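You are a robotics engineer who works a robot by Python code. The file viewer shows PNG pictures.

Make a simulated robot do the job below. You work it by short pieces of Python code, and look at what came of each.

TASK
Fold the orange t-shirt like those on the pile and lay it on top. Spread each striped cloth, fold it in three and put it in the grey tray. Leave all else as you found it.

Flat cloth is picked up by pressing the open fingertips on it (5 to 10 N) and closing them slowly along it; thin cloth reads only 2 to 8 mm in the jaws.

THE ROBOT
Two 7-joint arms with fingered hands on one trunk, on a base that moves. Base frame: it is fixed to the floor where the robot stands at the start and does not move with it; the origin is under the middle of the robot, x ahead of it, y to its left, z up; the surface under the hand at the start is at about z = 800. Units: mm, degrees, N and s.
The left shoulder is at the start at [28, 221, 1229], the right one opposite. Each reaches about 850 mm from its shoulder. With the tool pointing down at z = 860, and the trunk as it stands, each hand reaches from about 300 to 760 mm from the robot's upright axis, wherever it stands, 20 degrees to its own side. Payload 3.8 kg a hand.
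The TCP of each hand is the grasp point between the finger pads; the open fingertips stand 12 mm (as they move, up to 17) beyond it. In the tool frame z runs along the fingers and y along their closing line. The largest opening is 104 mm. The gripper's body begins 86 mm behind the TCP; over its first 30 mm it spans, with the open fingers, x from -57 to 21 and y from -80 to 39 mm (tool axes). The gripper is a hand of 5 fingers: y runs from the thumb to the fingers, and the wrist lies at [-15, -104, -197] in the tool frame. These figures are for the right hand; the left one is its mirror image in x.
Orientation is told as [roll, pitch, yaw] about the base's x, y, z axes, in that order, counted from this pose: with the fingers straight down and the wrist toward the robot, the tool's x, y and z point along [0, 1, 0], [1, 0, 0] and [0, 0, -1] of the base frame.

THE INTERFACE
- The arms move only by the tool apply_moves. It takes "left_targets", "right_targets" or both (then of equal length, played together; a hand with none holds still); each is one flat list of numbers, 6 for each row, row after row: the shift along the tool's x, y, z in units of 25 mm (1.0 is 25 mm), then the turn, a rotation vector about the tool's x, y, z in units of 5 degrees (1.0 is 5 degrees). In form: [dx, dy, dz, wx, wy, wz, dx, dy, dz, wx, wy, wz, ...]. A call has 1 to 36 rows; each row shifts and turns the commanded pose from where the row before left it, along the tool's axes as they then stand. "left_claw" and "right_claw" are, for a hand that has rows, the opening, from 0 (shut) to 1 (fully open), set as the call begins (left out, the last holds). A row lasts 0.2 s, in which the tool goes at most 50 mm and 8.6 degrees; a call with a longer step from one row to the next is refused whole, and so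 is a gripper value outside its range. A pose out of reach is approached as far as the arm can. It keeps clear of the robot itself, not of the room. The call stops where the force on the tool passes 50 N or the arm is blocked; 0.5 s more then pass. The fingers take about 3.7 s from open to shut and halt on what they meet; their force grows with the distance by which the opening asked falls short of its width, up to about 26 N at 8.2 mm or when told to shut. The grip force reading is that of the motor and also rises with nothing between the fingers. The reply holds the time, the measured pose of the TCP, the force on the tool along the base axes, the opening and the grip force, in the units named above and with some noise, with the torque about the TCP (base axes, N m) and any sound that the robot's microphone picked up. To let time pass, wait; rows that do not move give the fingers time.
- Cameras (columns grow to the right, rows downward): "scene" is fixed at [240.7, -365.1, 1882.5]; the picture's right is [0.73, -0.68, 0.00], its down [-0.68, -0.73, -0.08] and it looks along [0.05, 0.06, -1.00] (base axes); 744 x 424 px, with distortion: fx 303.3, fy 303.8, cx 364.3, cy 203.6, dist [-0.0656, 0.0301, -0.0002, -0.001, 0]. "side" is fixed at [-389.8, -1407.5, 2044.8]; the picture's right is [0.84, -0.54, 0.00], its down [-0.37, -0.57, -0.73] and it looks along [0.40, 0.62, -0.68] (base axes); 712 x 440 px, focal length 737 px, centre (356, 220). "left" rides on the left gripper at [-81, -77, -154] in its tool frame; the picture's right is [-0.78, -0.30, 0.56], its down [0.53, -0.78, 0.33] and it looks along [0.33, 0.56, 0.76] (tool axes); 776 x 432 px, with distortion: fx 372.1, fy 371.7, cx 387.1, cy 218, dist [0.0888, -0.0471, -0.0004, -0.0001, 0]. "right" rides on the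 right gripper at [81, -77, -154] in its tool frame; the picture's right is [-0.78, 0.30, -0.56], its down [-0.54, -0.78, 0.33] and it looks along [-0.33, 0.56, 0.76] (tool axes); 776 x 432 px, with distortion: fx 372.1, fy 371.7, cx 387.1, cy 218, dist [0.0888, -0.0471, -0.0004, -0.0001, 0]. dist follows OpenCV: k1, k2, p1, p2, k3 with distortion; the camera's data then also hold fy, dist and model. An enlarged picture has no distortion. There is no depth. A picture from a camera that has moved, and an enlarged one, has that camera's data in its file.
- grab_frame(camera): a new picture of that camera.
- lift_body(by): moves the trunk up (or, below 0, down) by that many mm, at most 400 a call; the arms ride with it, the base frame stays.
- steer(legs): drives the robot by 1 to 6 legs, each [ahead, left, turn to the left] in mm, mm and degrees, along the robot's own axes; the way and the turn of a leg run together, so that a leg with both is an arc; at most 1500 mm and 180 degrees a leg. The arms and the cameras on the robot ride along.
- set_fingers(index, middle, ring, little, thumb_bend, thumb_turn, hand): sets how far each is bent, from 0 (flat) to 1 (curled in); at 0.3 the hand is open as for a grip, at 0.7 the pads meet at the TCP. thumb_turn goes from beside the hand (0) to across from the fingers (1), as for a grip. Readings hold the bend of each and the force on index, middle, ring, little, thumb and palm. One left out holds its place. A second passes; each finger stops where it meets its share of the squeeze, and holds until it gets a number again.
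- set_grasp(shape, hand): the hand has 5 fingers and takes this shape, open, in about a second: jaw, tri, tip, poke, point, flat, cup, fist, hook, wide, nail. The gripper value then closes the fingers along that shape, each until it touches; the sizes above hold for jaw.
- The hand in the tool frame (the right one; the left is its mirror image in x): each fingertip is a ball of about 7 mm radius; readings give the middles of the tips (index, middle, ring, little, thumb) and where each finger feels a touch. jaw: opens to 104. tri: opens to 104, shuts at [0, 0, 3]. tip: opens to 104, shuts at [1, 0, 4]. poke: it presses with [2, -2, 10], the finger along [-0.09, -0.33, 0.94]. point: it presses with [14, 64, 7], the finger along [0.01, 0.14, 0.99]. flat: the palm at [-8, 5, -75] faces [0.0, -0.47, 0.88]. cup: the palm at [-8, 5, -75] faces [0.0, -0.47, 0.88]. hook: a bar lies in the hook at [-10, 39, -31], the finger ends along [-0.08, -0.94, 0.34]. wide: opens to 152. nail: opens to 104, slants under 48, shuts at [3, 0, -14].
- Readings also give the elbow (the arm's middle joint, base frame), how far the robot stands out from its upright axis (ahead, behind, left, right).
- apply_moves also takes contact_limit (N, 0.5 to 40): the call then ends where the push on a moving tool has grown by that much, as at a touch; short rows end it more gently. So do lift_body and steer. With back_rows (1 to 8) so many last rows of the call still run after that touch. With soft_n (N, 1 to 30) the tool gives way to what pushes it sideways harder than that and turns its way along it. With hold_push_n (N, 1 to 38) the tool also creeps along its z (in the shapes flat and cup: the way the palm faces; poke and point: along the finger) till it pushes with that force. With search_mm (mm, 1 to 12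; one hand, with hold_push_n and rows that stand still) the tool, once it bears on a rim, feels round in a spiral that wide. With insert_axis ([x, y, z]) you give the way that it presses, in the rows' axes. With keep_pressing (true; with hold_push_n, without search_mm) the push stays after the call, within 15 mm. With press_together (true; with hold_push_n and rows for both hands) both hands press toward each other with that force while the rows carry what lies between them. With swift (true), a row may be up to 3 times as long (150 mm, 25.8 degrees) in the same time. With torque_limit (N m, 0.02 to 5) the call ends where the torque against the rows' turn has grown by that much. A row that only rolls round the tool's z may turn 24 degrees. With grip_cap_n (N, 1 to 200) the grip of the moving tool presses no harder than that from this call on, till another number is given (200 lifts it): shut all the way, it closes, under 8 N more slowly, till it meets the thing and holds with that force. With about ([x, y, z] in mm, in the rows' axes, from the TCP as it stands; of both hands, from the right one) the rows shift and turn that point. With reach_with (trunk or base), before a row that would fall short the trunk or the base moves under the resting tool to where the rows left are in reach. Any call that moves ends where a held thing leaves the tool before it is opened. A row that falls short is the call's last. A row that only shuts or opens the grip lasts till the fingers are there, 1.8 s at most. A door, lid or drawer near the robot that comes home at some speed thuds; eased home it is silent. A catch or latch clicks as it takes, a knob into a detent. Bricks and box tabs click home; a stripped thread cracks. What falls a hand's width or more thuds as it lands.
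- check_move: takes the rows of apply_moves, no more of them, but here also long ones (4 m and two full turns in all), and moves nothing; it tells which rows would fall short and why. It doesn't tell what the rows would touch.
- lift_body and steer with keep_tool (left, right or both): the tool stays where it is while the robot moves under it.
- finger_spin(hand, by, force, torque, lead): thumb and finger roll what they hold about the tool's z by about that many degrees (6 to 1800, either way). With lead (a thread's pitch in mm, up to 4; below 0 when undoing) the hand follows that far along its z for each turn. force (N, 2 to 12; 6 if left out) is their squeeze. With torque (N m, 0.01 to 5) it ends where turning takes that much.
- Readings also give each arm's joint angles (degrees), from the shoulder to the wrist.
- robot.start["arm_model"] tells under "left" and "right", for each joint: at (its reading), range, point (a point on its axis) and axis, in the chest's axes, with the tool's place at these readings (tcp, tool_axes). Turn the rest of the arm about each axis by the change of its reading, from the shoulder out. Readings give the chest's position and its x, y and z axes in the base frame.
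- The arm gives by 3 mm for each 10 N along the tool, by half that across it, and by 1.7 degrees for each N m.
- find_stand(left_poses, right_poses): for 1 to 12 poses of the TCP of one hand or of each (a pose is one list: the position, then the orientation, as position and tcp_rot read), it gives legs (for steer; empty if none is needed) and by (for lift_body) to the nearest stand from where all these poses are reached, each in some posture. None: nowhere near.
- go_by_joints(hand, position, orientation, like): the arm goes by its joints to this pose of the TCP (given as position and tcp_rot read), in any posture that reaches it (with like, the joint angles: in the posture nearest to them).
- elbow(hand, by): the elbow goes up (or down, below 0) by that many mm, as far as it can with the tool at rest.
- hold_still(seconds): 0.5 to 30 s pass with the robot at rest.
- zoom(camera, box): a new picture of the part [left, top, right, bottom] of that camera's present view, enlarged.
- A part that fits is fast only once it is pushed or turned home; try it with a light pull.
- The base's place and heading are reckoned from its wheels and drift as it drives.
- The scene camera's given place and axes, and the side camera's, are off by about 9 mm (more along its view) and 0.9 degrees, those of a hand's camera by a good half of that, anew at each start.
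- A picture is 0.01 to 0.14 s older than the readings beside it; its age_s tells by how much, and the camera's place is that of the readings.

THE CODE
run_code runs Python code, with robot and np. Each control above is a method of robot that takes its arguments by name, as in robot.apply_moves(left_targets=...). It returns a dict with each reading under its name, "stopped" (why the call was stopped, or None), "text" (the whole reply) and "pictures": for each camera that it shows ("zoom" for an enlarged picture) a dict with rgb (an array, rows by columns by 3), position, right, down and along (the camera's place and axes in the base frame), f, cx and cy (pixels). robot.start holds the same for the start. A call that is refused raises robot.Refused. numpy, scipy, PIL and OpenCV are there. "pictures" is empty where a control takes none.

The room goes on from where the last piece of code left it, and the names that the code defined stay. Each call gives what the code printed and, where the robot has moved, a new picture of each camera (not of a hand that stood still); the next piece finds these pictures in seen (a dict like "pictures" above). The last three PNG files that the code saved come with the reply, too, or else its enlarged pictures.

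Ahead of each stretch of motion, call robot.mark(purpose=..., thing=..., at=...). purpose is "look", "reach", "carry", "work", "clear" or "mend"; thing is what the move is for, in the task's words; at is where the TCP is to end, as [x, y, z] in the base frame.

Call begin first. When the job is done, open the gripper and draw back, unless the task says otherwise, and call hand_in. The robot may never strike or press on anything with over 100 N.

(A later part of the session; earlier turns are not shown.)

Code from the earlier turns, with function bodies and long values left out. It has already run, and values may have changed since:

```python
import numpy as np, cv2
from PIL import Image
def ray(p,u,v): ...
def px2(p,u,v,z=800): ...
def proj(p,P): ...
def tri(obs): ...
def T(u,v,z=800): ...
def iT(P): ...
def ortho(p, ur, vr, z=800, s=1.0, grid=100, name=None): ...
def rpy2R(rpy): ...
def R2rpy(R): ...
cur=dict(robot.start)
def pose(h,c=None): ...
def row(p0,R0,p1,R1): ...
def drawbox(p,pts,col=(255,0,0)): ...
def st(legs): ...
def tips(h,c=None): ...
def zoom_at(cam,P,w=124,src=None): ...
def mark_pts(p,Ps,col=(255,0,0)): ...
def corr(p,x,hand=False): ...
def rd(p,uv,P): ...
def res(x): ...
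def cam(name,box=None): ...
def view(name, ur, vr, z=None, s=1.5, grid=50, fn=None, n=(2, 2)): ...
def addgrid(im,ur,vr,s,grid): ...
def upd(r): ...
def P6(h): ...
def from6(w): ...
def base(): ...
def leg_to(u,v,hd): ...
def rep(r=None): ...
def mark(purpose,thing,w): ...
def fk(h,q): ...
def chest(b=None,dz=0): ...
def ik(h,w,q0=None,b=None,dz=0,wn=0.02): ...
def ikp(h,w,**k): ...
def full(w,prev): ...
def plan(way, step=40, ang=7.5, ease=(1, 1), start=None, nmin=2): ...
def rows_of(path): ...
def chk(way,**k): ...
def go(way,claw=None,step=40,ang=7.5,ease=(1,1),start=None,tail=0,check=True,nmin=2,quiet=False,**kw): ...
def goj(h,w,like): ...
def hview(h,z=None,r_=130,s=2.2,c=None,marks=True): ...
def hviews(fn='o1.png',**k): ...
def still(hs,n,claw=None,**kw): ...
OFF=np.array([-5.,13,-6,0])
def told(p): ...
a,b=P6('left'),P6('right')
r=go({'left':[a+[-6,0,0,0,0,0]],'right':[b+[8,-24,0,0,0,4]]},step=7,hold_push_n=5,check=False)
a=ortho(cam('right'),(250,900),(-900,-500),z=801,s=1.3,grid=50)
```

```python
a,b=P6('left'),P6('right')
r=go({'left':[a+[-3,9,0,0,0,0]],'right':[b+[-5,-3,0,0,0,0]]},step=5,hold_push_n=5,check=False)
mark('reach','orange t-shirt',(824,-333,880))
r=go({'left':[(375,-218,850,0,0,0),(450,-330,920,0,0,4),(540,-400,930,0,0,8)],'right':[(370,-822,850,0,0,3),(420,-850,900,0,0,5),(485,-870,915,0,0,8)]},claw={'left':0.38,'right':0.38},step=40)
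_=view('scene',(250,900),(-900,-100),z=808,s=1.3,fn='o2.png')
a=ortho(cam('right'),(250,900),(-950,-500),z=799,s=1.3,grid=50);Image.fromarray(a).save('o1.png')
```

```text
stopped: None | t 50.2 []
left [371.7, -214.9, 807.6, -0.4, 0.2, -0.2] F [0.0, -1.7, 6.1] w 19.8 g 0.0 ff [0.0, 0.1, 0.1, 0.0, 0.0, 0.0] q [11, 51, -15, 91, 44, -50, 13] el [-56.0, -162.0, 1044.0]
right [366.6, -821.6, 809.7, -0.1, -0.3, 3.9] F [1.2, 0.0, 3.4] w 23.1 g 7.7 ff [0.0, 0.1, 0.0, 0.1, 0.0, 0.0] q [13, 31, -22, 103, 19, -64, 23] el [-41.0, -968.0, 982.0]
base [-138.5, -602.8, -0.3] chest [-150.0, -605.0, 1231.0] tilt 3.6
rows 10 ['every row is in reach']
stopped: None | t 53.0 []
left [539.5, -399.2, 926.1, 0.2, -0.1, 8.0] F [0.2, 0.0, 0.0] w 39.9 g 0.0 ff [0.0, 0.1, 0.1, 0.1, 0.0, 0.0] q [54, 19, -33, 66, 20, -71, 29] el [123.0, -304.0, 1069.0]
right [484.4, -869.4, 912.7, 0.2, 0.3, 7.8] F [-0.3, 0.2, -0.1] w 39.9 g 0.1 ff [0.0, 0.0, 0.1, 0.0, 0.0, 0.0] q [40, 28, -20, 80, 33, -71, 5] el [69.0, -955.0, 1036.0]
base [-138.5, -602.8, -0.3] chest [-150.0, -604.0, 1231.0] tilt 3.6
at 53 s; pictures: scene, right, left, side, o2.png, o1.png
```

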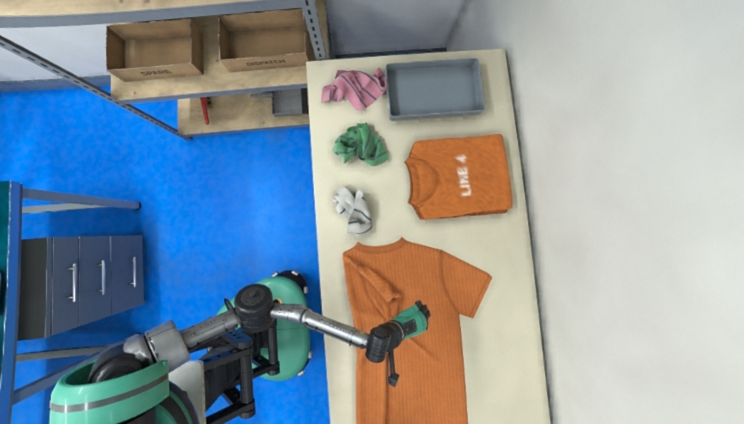

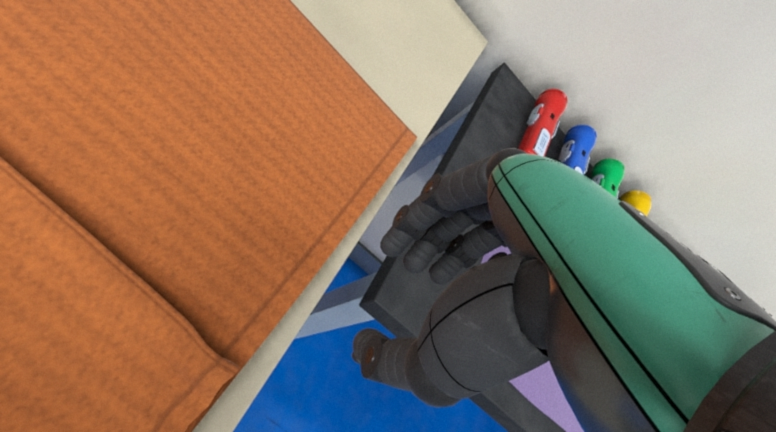

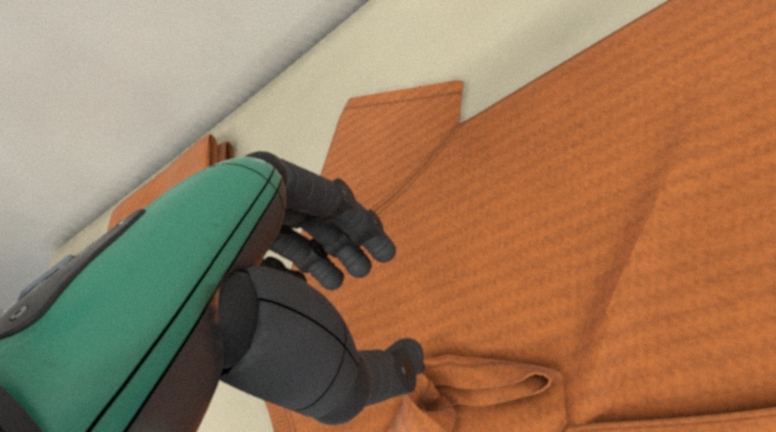

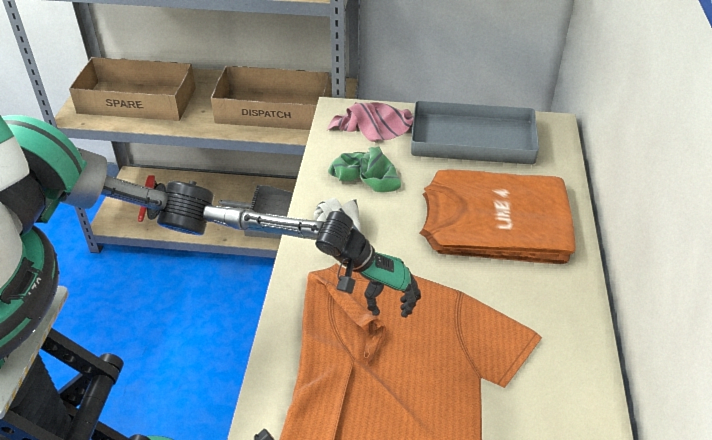

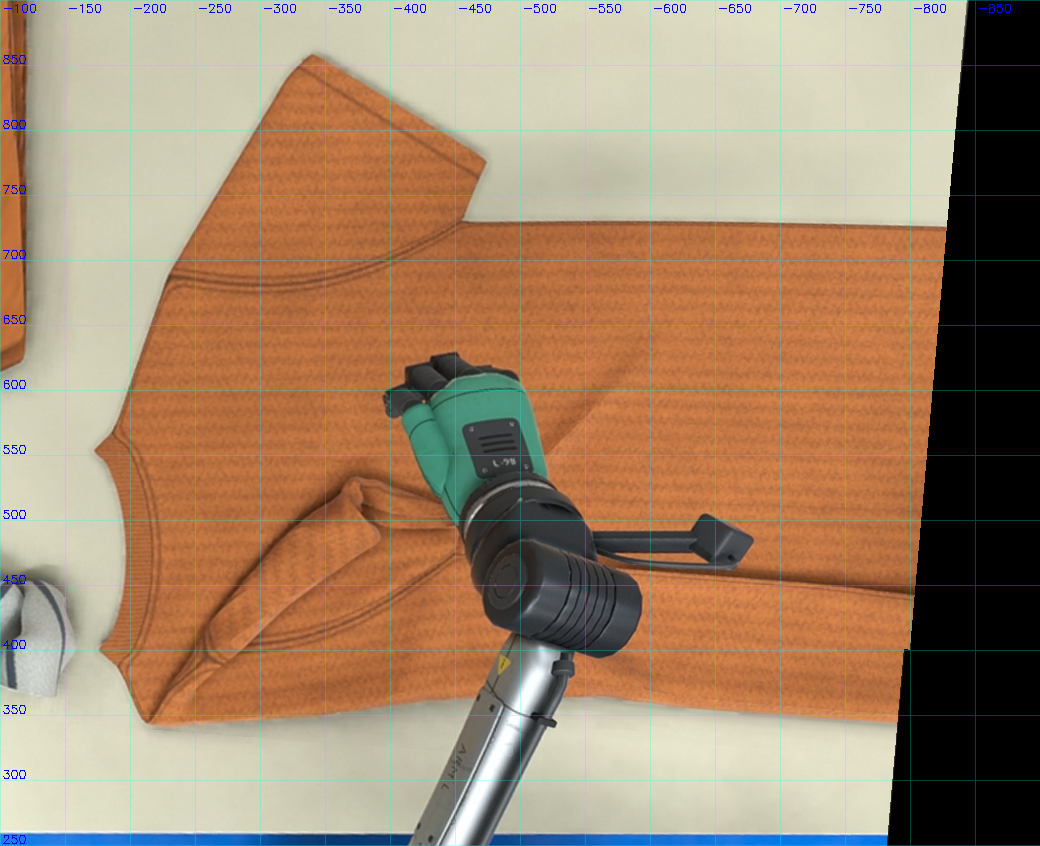

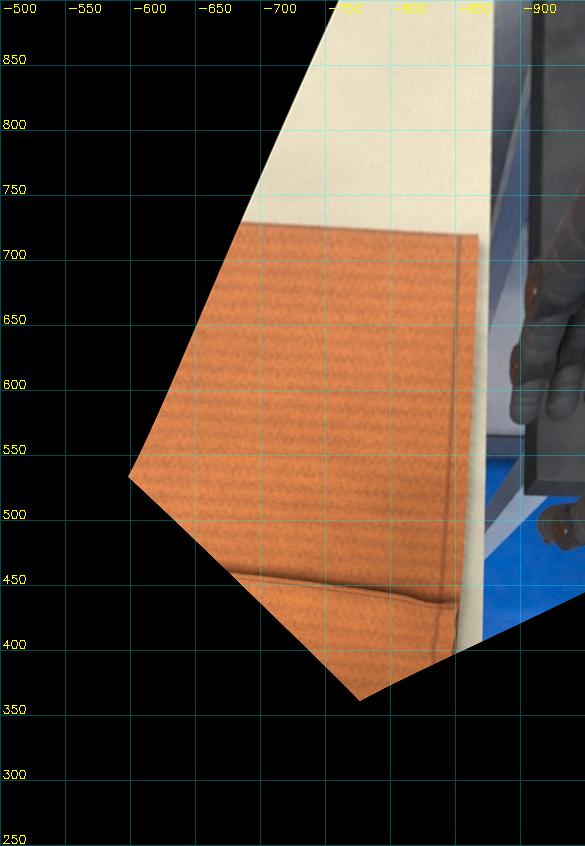

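```python
l=leg_to(62,-505,-8);print(l)
r=upd(robot.steer(legs=[l]));rep(r)
r=upd(robot.lift_body(by=-55));rep(r)
hviews(z=799,r_=150,s=2.0)
Image.fromarray(cam('side',[100,230,400,440])['rgb']).save('o3.png')
```

```text
[193.0792052714915, 112.09628261778599, -7.744474128671989]
stopped: None | t 55.1 []
left [759.8, -389.1, 923.8, 0.2, 0.1, 0.6] F [0.5, -0.2, -0.4] w 39.9 g 0.0 ff [0.0, 0.0, 0.0, 0.0, 0.0, 0.1] q [54, 19, -33, 66, 20, -71, 29] el [358.0, -241.0, 1069.0]
right [645.0, -848.8, 911.4, 0.1, 0.5, 0.4] F [0.0, -0.5, 0.0] w 39.9 g 0.1 ff [0.0, 0.1, 0.0, 0.0, 0.1, 0.0] q [40, 28, -20, 80, 33, -71, 6] el [219.0, -881.0, 1036.0]
base [60.1, -509.7, -7.5] chest [51.0, -504.0, 1232.0] tilt 3.8
stopped: None | t 56.4 []
left [756.9, -388.8, 872.8, 0.1, -0.1, 0.8] F [-0.1, -0.1, 0.3] w 39.9 g 0.1 ff [0.0, 0.1, 0.0, 0.0, 0.0, 0.0] q [50, 13, -20, 72, 10, -76, 22] el [354.0, -266.0, 983.0]
right [642.3, -849.0, 859.0, 0.2, 0.2, 0.4] F [-0.4, -0.1, -0.1] w 39.9 g 0.0 ff [0.0, 0.0, 0.0, 0.1, 0.0, 0.0] q [40, 28, -17, 85, 31, -73, 5] el [222.0, -879.0, 967.0]
base [57.1, -506.0, -7.7] chest [62.0, -507.0, 1176.0] tilt 6.6
at 56 s; pictures: scene, right, left, side, o1.png, o3.png
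```

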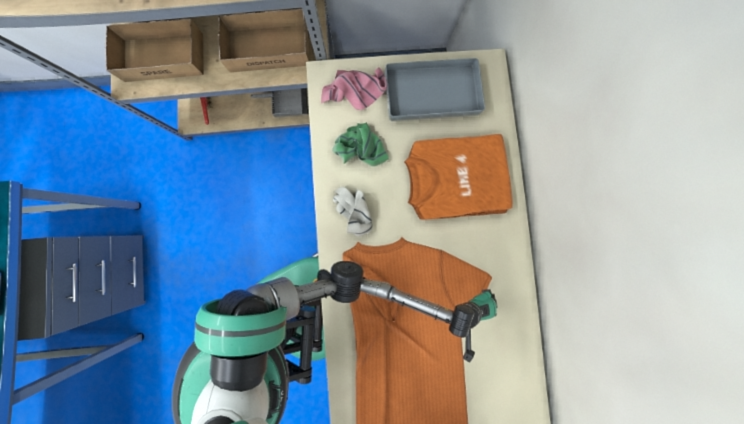

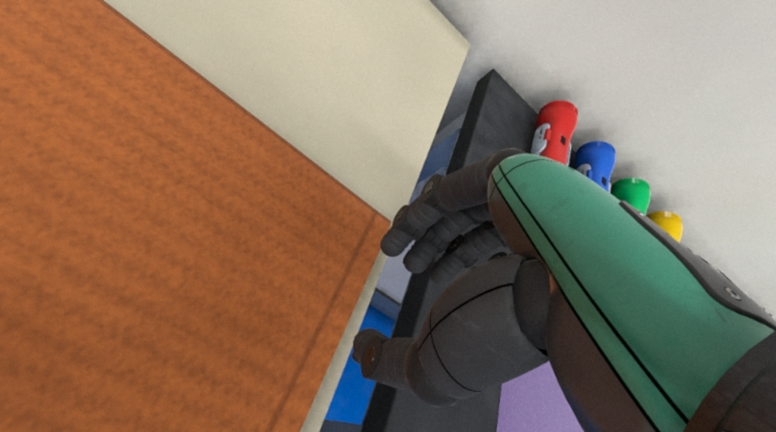

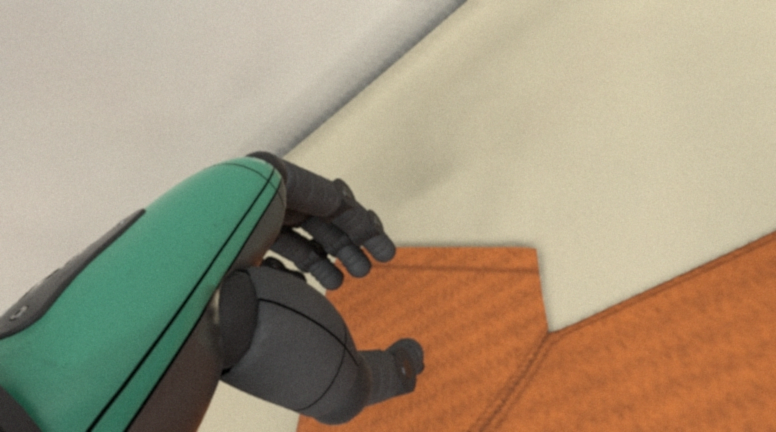

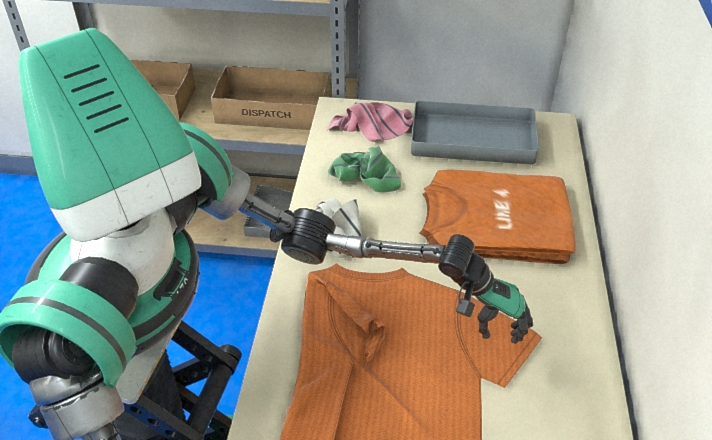

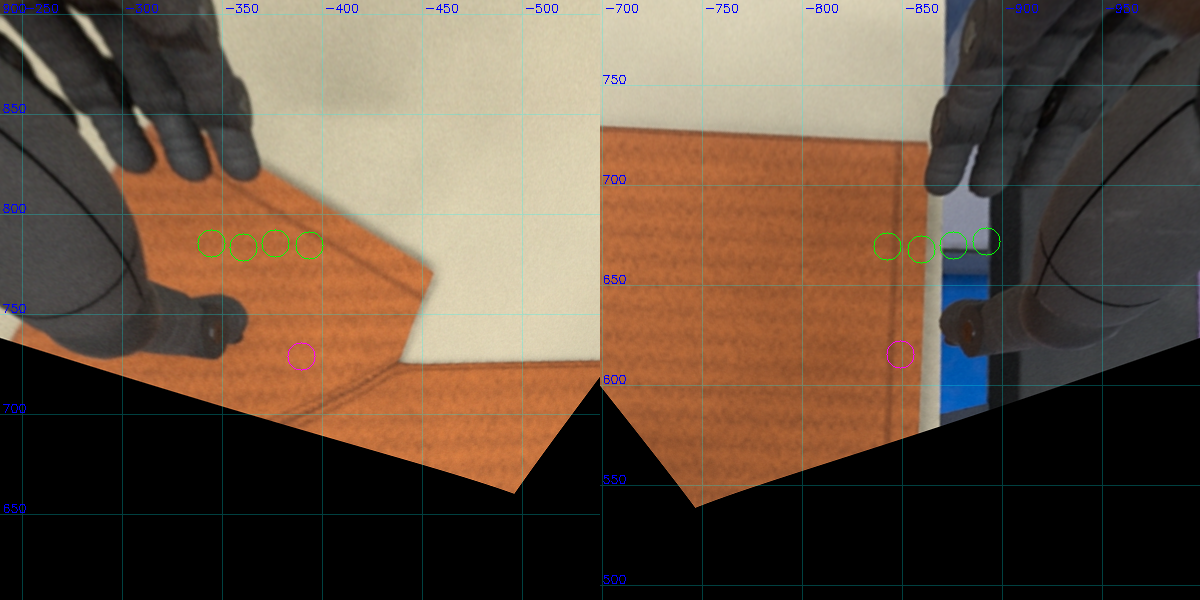

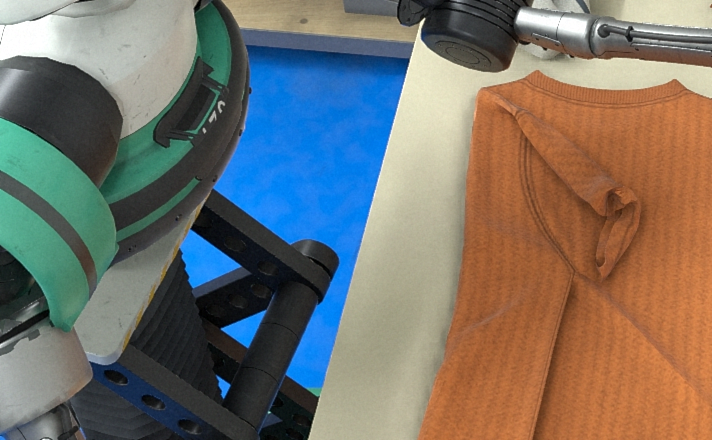

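```python
OFF[:]=[-4,17,-6,0]
mark('reach','orange t-shirt',(819,-328,808))
r=go({'left':[(812,-335,845,0,0,0),(819,-328,812,0,0,0)],'right':[(684,-844,835,0,0,0),(690,-843,812,0,0,0)]},claw={'left':0.36,'right':0.36},step=25)
hviews(z=799,r_=100,s=3.0)
```

```text
rows 7 ['every row is in reach']
stopped: None | t 58.4 []
left [819.1, -329.4, 810.2, 0.2, 0.0, -0.3] F [0.0, -0.1, -0.2] w 37.6 g 0.1 ff [0.0, 0.0, 0.1, 0.1, 0.0, 0.1] q [62, 12, -18, 37, 15, -54, 10] el [389.0, -277.0, 1032.0]
right [690.2, -843.4, 810.6, -0.2, 0.0, 0.0] F [0.0, -0.9, 0.3] w 38.3 g 0.0 ff [0.0, 0.1, 0.0, 0.0, 0.1, 0.1] q [47, 21, -20, 66, 28, -63, 2] el [258.0, -851.0, 978.0]
base [57.1, -506.0, -7.7] chest [63.0, -507.0, 1176.0] tilt 6.6
at 58 s; pictures: scene, right, left, side, o1.png
```

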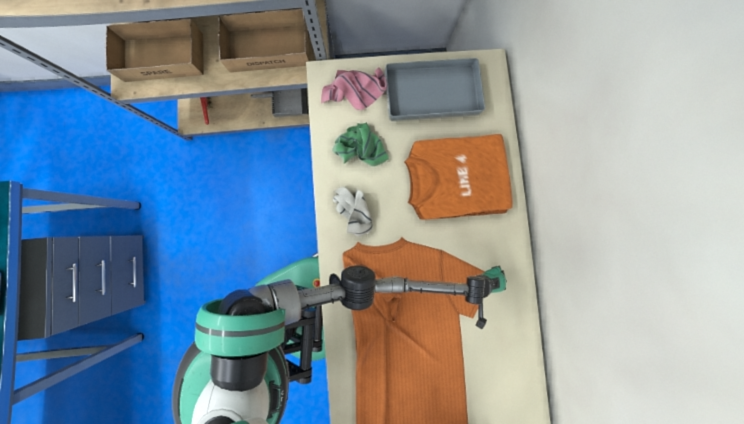

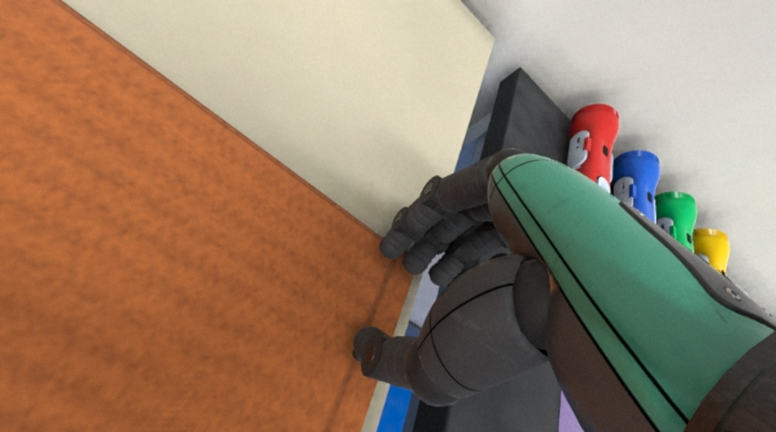

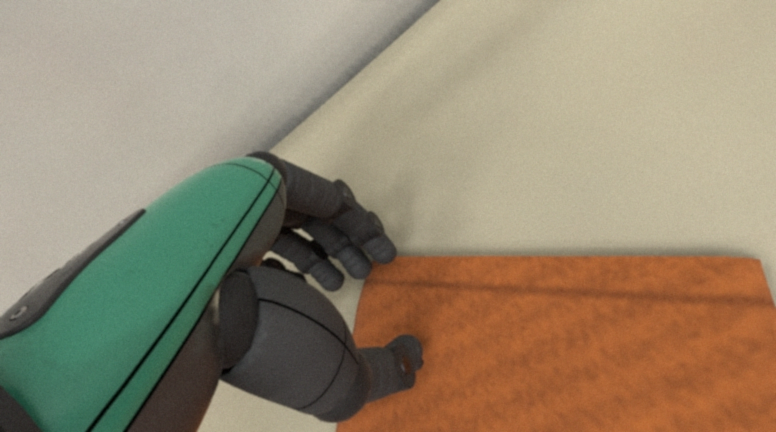

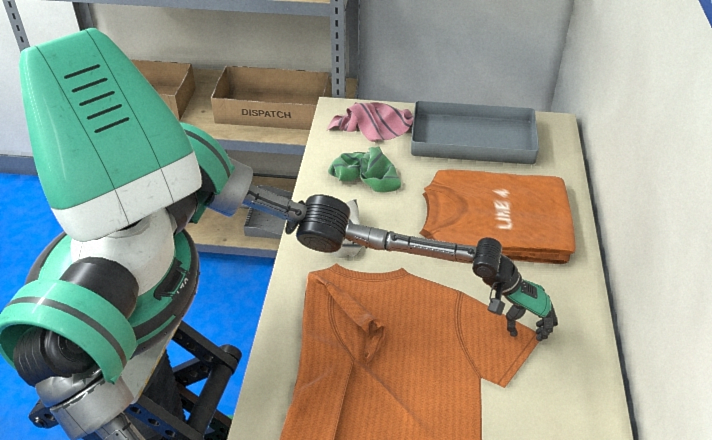

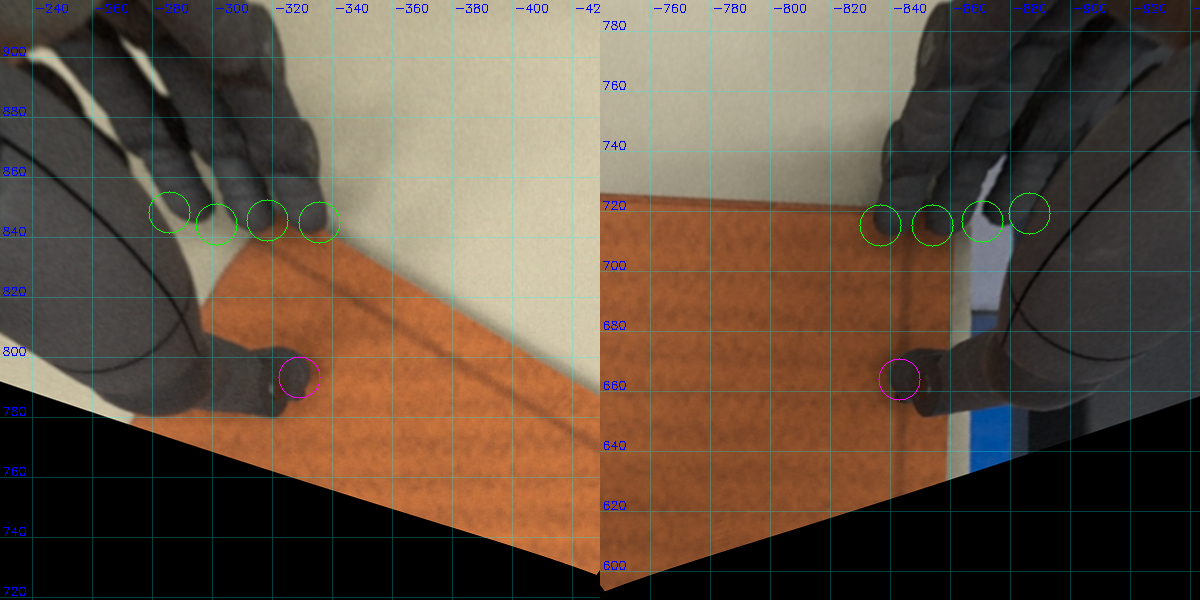

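```python
def press(hs,f=7,shift=None,n=5):
    a={}
    for h in hs:
        p,R=pose(h);d=np.zeros(3) if not shift or h not in shift else R.T@T(*shift[h])/25
        a[h+'_targets']=[float(x) for x in list(d)+[0,0,0]]+[0.]*6*(n-1)
    r=upd(robot.apply_moves(**a,hold_push_n=f))
    for k in range(3):
        if min(cur[h+'_contact_force'][2] for h in hs)>0.6*f: break
        r=still(hs,3,hold_push_n=f)
    return r
def pinch(hs,f=7,keep=None,tail=3):
    # keep: {hand:'thumb'|'fingers'} that side stays where it is on the cloth
    n=int(np.ceil(max(cur[h+'_grip_width'] for h in hs)/28/0.2));a={}
    for h in hs:
        s={'thumb':-1,'fingers':1,None:0}[(keep or {}).get(h)]
        a[h+'_targets']=[0,float(s*cur[h+'_grip_width']/2/n/25),0,0,0,0]*n+[0.]*6*tail;a[h+'_claw']=0.
    return upd(robot.apply_moves(**a,hold_push_n=f))
LR=('left','right')
r=press(LR,shift={'left':(-4,0,0)});rep(r)
r=pinch(LR,keep={'left':'thumb','right':'thumb'});rep(r)
a=cam('left',[270,150,520,400]);b=cam('right',[260,150,510,400])
Image.fromarray(np.vstack([a['rgb'],b['rgb']])).save('o1.png')
```

```text
stopped: None | t 59.9 []
left [815.3, -329.1, 802.6, 0.2, -0.2, -0.3] F [0.1, 0.7, 6.5] w 38.0 g 0.1 ff [0.0, 0.0, 0.0, 0.0, 0.0, 0.0] q [61, 12, -18, 37, 14, -53, 10] el [385.0, -276.0, 1027.0]
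right [689.4, -842.9, 806.8, -0.2, 0.0, -0.1] F [-0.6, -0.1, 7.6] w 37.0 g 0.0 ff [0.1, 0.0, 0.0, 0.0, 0.0, 0.0] q [47, 21, -20, 65, 28, -62, 1] el [258.0, -849.0, 977.0]
base [57.1, -506.0, -7.7] chest [61.0, -507.0, 1176.0] tilt 6.5
stopped: None | t 62.5 []
left [796.1, -329.2, 803.3, 0.2, -0.5, -0.2] F [0.0, -0.1, 7.7] w 0.0 g 26.0 ff [0.1, 0.0, 0.1, 0.1, 0.0, 0.0] q [54, 14, -17, 50, 14, -58, 13] el [367.0, -262.0, 1000.0]
right [671.9, -842.6, 807.8, -0.2, -0.3, -0.1] F [0.1, 1.2, 7.3] w 0.0 g 25.9 ff [0.1, 0.0, 0.1, 0.0, 0.1, 0.0] q [43, 23, -20, 72, 28, -64, 3] el [240.0, -857.0, 966.0]
base [57.1, -506.0, -7.8] chest [61.0, -506.0, 1176.0] tilt 6.5
at 63 s; pictures: scene, right, left, side, o1.png
```

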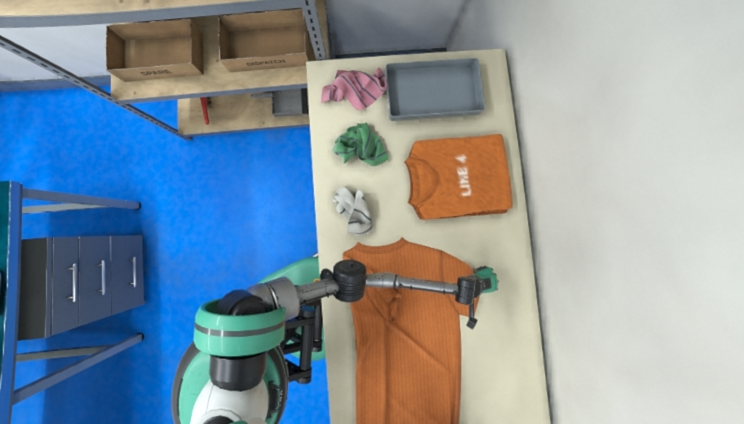

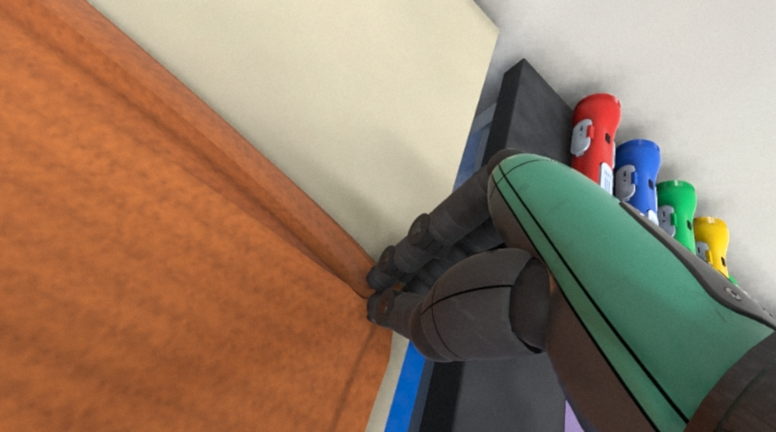

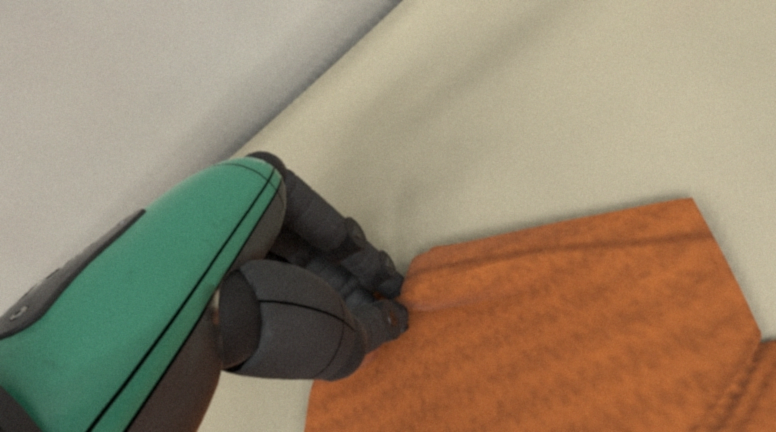

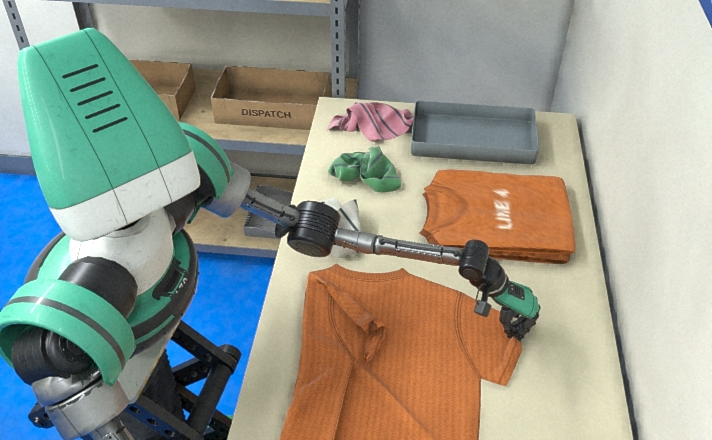

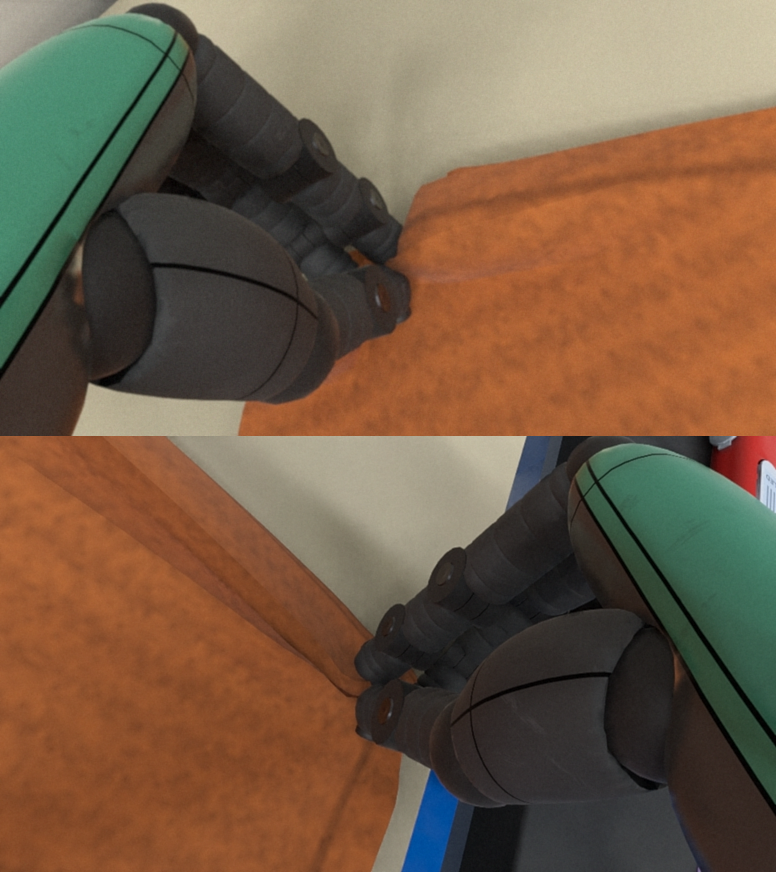

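```python
Lw=[(775,-329,860,0,-5,0),(705,-329,938,0,-12,0),(614,-329,962,0,-20,0),(531,-329,942,0,-25,0),(471,-329,885,0,-32,0),(447,-329,832,0,-38,0)]
Rw=[(664,-842,828,0,-5,0),(642,-842,850,0,-15,0),(614,-842,858,0,-25,0),(590,-842,852,0,-35,0),(570,-842,840,0,-42,0),(558,-842,828,0,-48,0)]
chk({'left':Lw,'right':Rw})
for w in Lw[2:]: ikp('left',w)
mark('work','orange t-shirt',Lw[-1])
r=go({'left':Lw[:2],'right':Rw[:2]},step=28,ease=(1,1))
Image.fromarray(cam('side',[280,220,580,440])['rgb']).save('o3.png')
```

```text
rows 15 ['left hand would fall short: row 11, 12, 13, 14 (row 11: joint 4 at its end (1 is at the shoulder); short by 34.0 mm and 3.0 degrees; another posture of the arm reaches the last pose; with reach_with the robot looks for a place from which the rows are in reach)']
left [614, -329, 962, 0, -20, 0] err 0.0 q [18, 34, -10, 128, 10, -79, 33] el [226.0, -146.0, 936.0]
left [531, -329, 942, 0, -25, 0] err 5.5 q [-5, 31, -4, 144, -1, -72, 34] el [127.0, -143.0, 919.0]
left [471, -329, 885, 0, -32, 0] err 17.7 q [11, 77, -55, 144, -36, -73, 100] el [188.0, -19.0, 1082.0]
left [447, -329, 832, 0, -38, 0] err 0.0 q [-20, 66, -36, 139, -56, -67, 101] el [123.0, -30.0, 1039.0]
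rows 8 ['every row is in reach']
stopped: None | t 68.7 []
left [706.7, -328.9, 933.9, -0.2, -11.4, 0.2] F [0.0, 0.2, -0.1] w 0.0 g 26.1 ff [0.1, 0.0, 0.1, 0.0, 0.0, 0.0] q [35, 23, -12, 101, 12, -78, 22] el [299.0, -203.0, 948.0]
right [642.0, -842.5, 844.9, 0.4, -14.6, 0.0] F [0.1, 0.0, 0.1] w 0.0 g 26.3 ff [0.1, 0.0, 0.1, 0.0, 0.1, 0.1] q [27, 29, -13, 94, 27, -56, 8] el [170.0, -880.0, 938.0]
base [57.1, -506.0, -7.7] chest [63.0, -507.0, 1176.0] tilt 6.6
at 69 s; pictures: scene, right, left, side, o3.png
```

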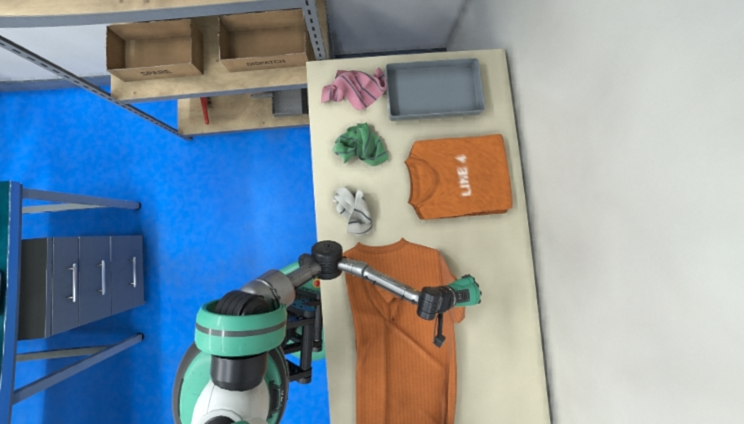

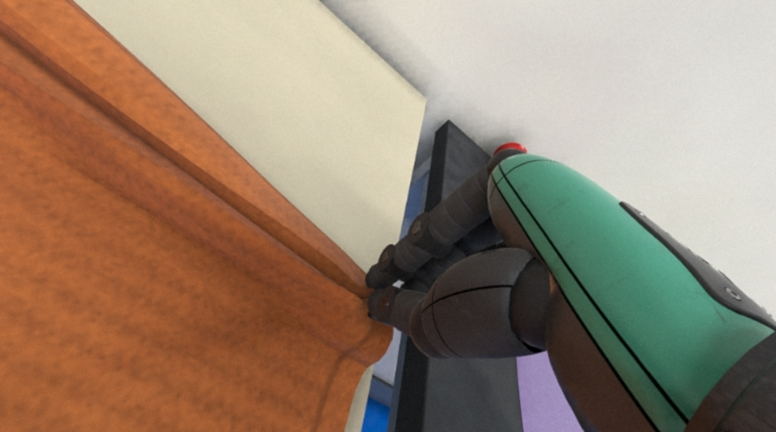

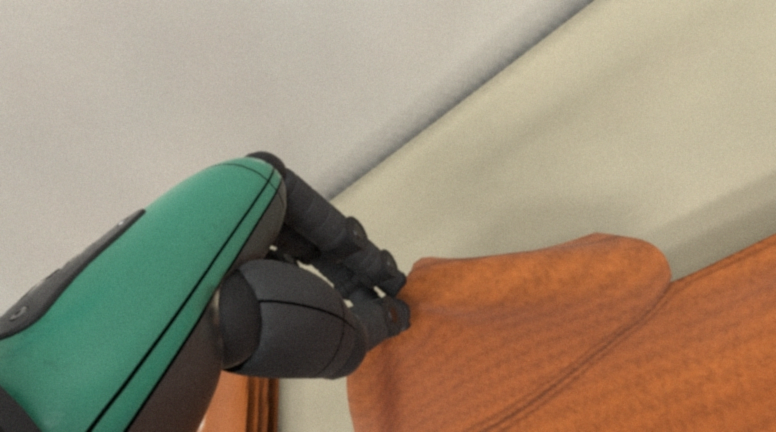

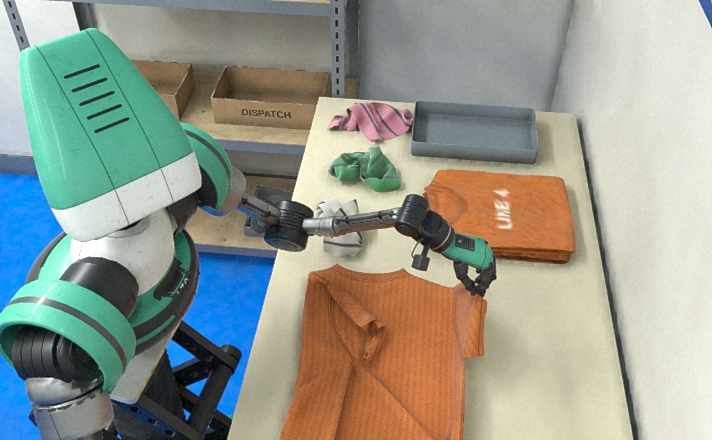

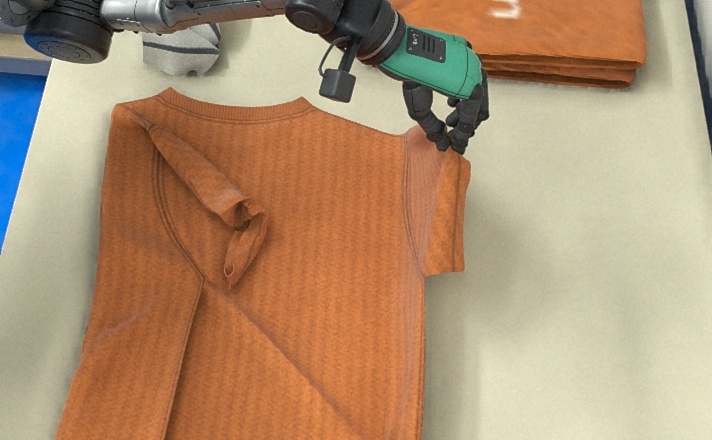

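```python
for pit,yw in ((-15,0),(-25,-20),(-30,-30),(-22,-10)):
    Lw=[(614,-329,962,0,-15,yw*.3),(531,-329,942,0,-15+(pit+15)*.2,yw*.6),(471,-329,885,0,-15+(pit+15)*.6,yw*.9),(447,-329,832,0,pit,yw)]
    print(pit,yw);chk({'left':Lw,'right':Rw[2:]})
for b_ in ((57,-506,-7.7),(45,-520,10),(40,-530,20)):
    print(b_)
    k=dict(b=b_)
    ikp('left',(372,-830,810,0,0,-90),**k);ikp('right',(585,-835,810,0,0,90),**k)
    ikp('left',(372,-520,1120,0,0,-90),**k);ikp('right',(585,-520,1120,0,0,90),**k)
    ikp('left',(372,-240,830,0,-20,-90),**k);ikp('right',(585,-240,830,0,20,90),**k)
    ikp('left',(372,-210,815,0,0,90),**k);ikp('right',(585,-210,815,0,0,90),**k)
```

```text
-15 0
rows 11 ['left hand would fall short: row 7, 8, 9 (row 7: joint 4 at its end (1 is at the shoulder); short by 20.0 mm and 0.0 degrees; the last pose is in reach with the trunk moved by 50.0 mm; with reach_with the robot looks for a place from which the rows are in reach)']
-25 -20
rows 11 ['left hand would fall short: row 7, 8, 9 (row 7: joint 4 at its end (1 is at the shoulder); short by 17.0 mm and 1.0 degrees; another posture of the arm reaches the last pose; with reach_with the robot looks for a place from which the rows are in reach)']
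-30 -30
rows 11 ['left hand would fall short: row 8 (row 8: joint 4 at its end (1 is at the shoulder); short by 36.0 mm and 5.0 degrees; another posture of the arm reaches the last pose; with reach_with the robot looks for a place from which the rows are in reach)']
-22 -10
rows 11 ['left hand would fall short: row 7, 8, 9, 10 (row 7: joint 4 at its end (1 is at the shoulder); short by 23.0 mm and 1.0 degrees; the last pose is in reach with the trunk moved by 50.0 mm; with reach_with the robot looks for a place from which the rows are in reach)']
(57, -506, -7.7)
left [372, -830, 810, 0, 0, -90] err 0.0 q [45, -14, -65, 75, 38, -67, -14] el [297.0, -412.0, 961.0]
right [585, -835, 810, 0, 0, 90] err 0.0 q [56, 26, -26, 48, 73, -96, -95] el [277.0, -877.0, 1019.0]
left [372, -520, 1120, 0, 0, -90] err 0.0 q [71, 32, -34, 130, 94, -98, 6] el [389.0, -185.0, 1082.0]
right [585, -520, 1120, 0, 0, 90] err 0.0 q [86, 4, -41, 64, 83, -100, -42] el [362.0, -768.0, 1140.0]
left [372, -240, 830, 0, -20, -90] err 0.0 q [-24, 35, 31, 114, 101, -94, -85] el [59.0, -100.0, 962.0]
right [585, -240, 830, 0, 20, 90] err 72.4 q [79, -23, -90, 42, 82, -50, -34] el [334.0, -623.0, 1093.0]
left [372, -210, 815, 0, 0, 90] err 0.0 q [-14, -10, 4, 138, -48, -109, 70] el [51.0, -332.0, 892.0]
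right [585, -210, 815, 0, 0, 90] err 59.1 q [74, -23, -90, 38, 96, -37, -47] el [327.0, -622.0, 1073.0]
(45, -520, 10)
left [372, -830, 810, 0, 0, -90] err 10.8 q [63, -23, -90, 64, 65, -50, -16] el [286.0, -396.0, 1028.0]
right [585, -835, 810, 0, 0, 90] err 0.0 q [31, 51, -12, 70, 88, -91, -87] el [271.0, -930.0, 1011.0]
left [372, -520, 1120, 0, 0, -90] err 0.0 q [76, 15, -43, 115, 92, -98, -8] el [312.0, -191.0, 1088.0]
right [585, -520, 1120, 0, 0, 90] err 0.0 q [79, 27, -36, 83, 86, -101, -31] el [408.0, -797.0, 1113.0]
left [372, -240, 830, 0, -20, -90] err 0.0 q [12, 48, -10, 100, 105, -89, -85] el [58.0, -74.0, 977.0]
right [585, -240, 830, 0, 20, 90] err 30.0 q [83, -23, -89, 19, 91, -59, -40] el [350.0, -546.0, 1112.0]
left [372, -210, 815, 0, 0, 90] err 0.0 q [0, -10, -9, 124, -51, -108, 67] el [56.0, -348.0, 883.0]
right [585, -210, 815, 0, 0, 90] err 16.9 q [79, -23, -85, 14, 105, -48, -56] el [345.0, -547.0, 1094.0]
(40, -530, 20)
left [372, -830, 810, 0, 0, -90] err 35.7 q [56, -23, -90, 69, 61, -48, -22] el [238.0, -372.0, 1003.0]
right [585, -835, 810, 0, 0, 90] err 0.0 q [6, 57, 9, 78, 93, -88, -85] el [271.0, -945.0, 1018.0]
left [372, -520, 1120, 0, 0, -90] err 0.0 q [78, 6, -47, 106, 92, -98, -16] el [270.0, -201.0, 1097.0]
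right [585, -520, 1120, 0, 0, 90] err 0.0 q [74, 40, -30, 92, 89, -101, -26] el [431.0, -809.0, 1103.0]
left [372, -240, 830, 0, -20, -90] err 0.0 q [31, 39, -26, 89, 101, -94, -86] el [59.0, -103.0, 967.0]
right [585, -240, 830, 0, 20, 90] err 12.3 q [80, -21, -42, 11, 46, -67, -44] el [360.0, -516.0, 1114.0]
left [372, -210, 815, 0, 0, 90] err 0.0 q [7, -9, -17, 115, -49, -108, 67] el [55.0, -349.0, 885.0]
right [585, -210, 815, 0, 0, 90] err 0.2 q [72, -16, -38, 19, 57, -58, -53] el [370.0, -541.0, 1077.0]
at 69 s; pictures: scene, side
```

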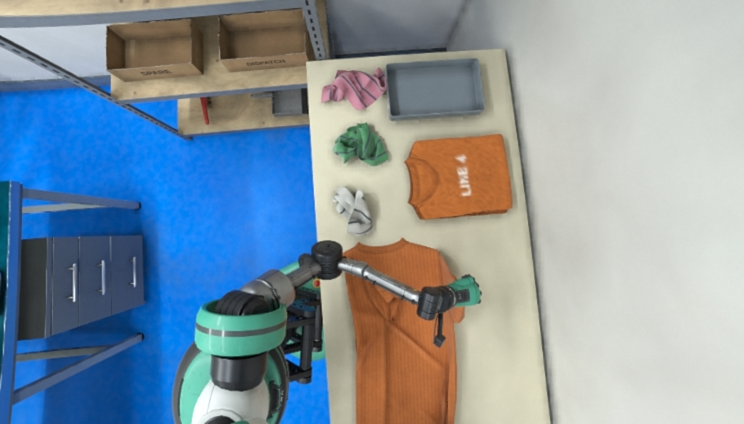

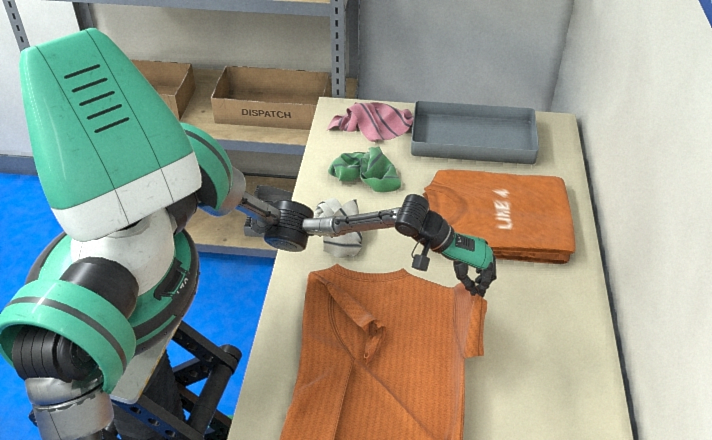

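```python
ok=False
for Lw in ([(620,-329,950,0,-15,-8),(535,-329,905,0,-15,-18),(475,-329,858,0,-18,-24),(447,-329,832,0,-24,-25)],
           [(620,-329,950,0,-10,-8),(535,-329,905,0,-8,-18),(475,-329,858,0,-10,-24),(447,-329,832,0,-15,-25)]):
    if chk({'left':Lw,'right':Rw[2:]},step=28,ang=5): ok=True;break
if ok:
    Lw[-1]=(455,-329,836)+Lw[-1][3:]
    r=go({'left':Lw,'right':Rw[2:]},step=28,ang=5)
    _=view('scene',(250,900),(-900,-100),z=808,s=1.3,fn='o2.png')
    Image.fromarray(cam('side',[250,220,550,440])['rgb']).save('o3.png')
```

```text
rows 13 ['every row is in reach']
rows 13 ['every row is in reach']
stopped: None | t 72.7 []
left [455.3, -328.0, 835.4, 0.0, -24.0, -25.2] F [-0.2, 0.8, 0.4] w 0.0 g 26.5 ff [0.0, 0.1, 0.0, 0.0, 0.1, 0.0] q [-38, 28, 12, 140, 34, -34, -6] el [-8.0, -131.0, 970.0]
right [559.1, -842.5, 827.6, -0.3, -48.1, 0.1] F [-0.4, 0.2, 0.5] w 0.0 g 26.4 ff [0.0, 0.0, 0.0, 0.1, 0.0, 0.1] q [-9, 25, -1, 108, 16, -5, 8] el [14.0, -848.0, 909.0]
base [57.2, -505.9, -7.7] chest [63.0, -507.0, 1176.0] tilt 6.6
at 74 s; pictures: scene, right, left, side, o2.png, o3.png
```

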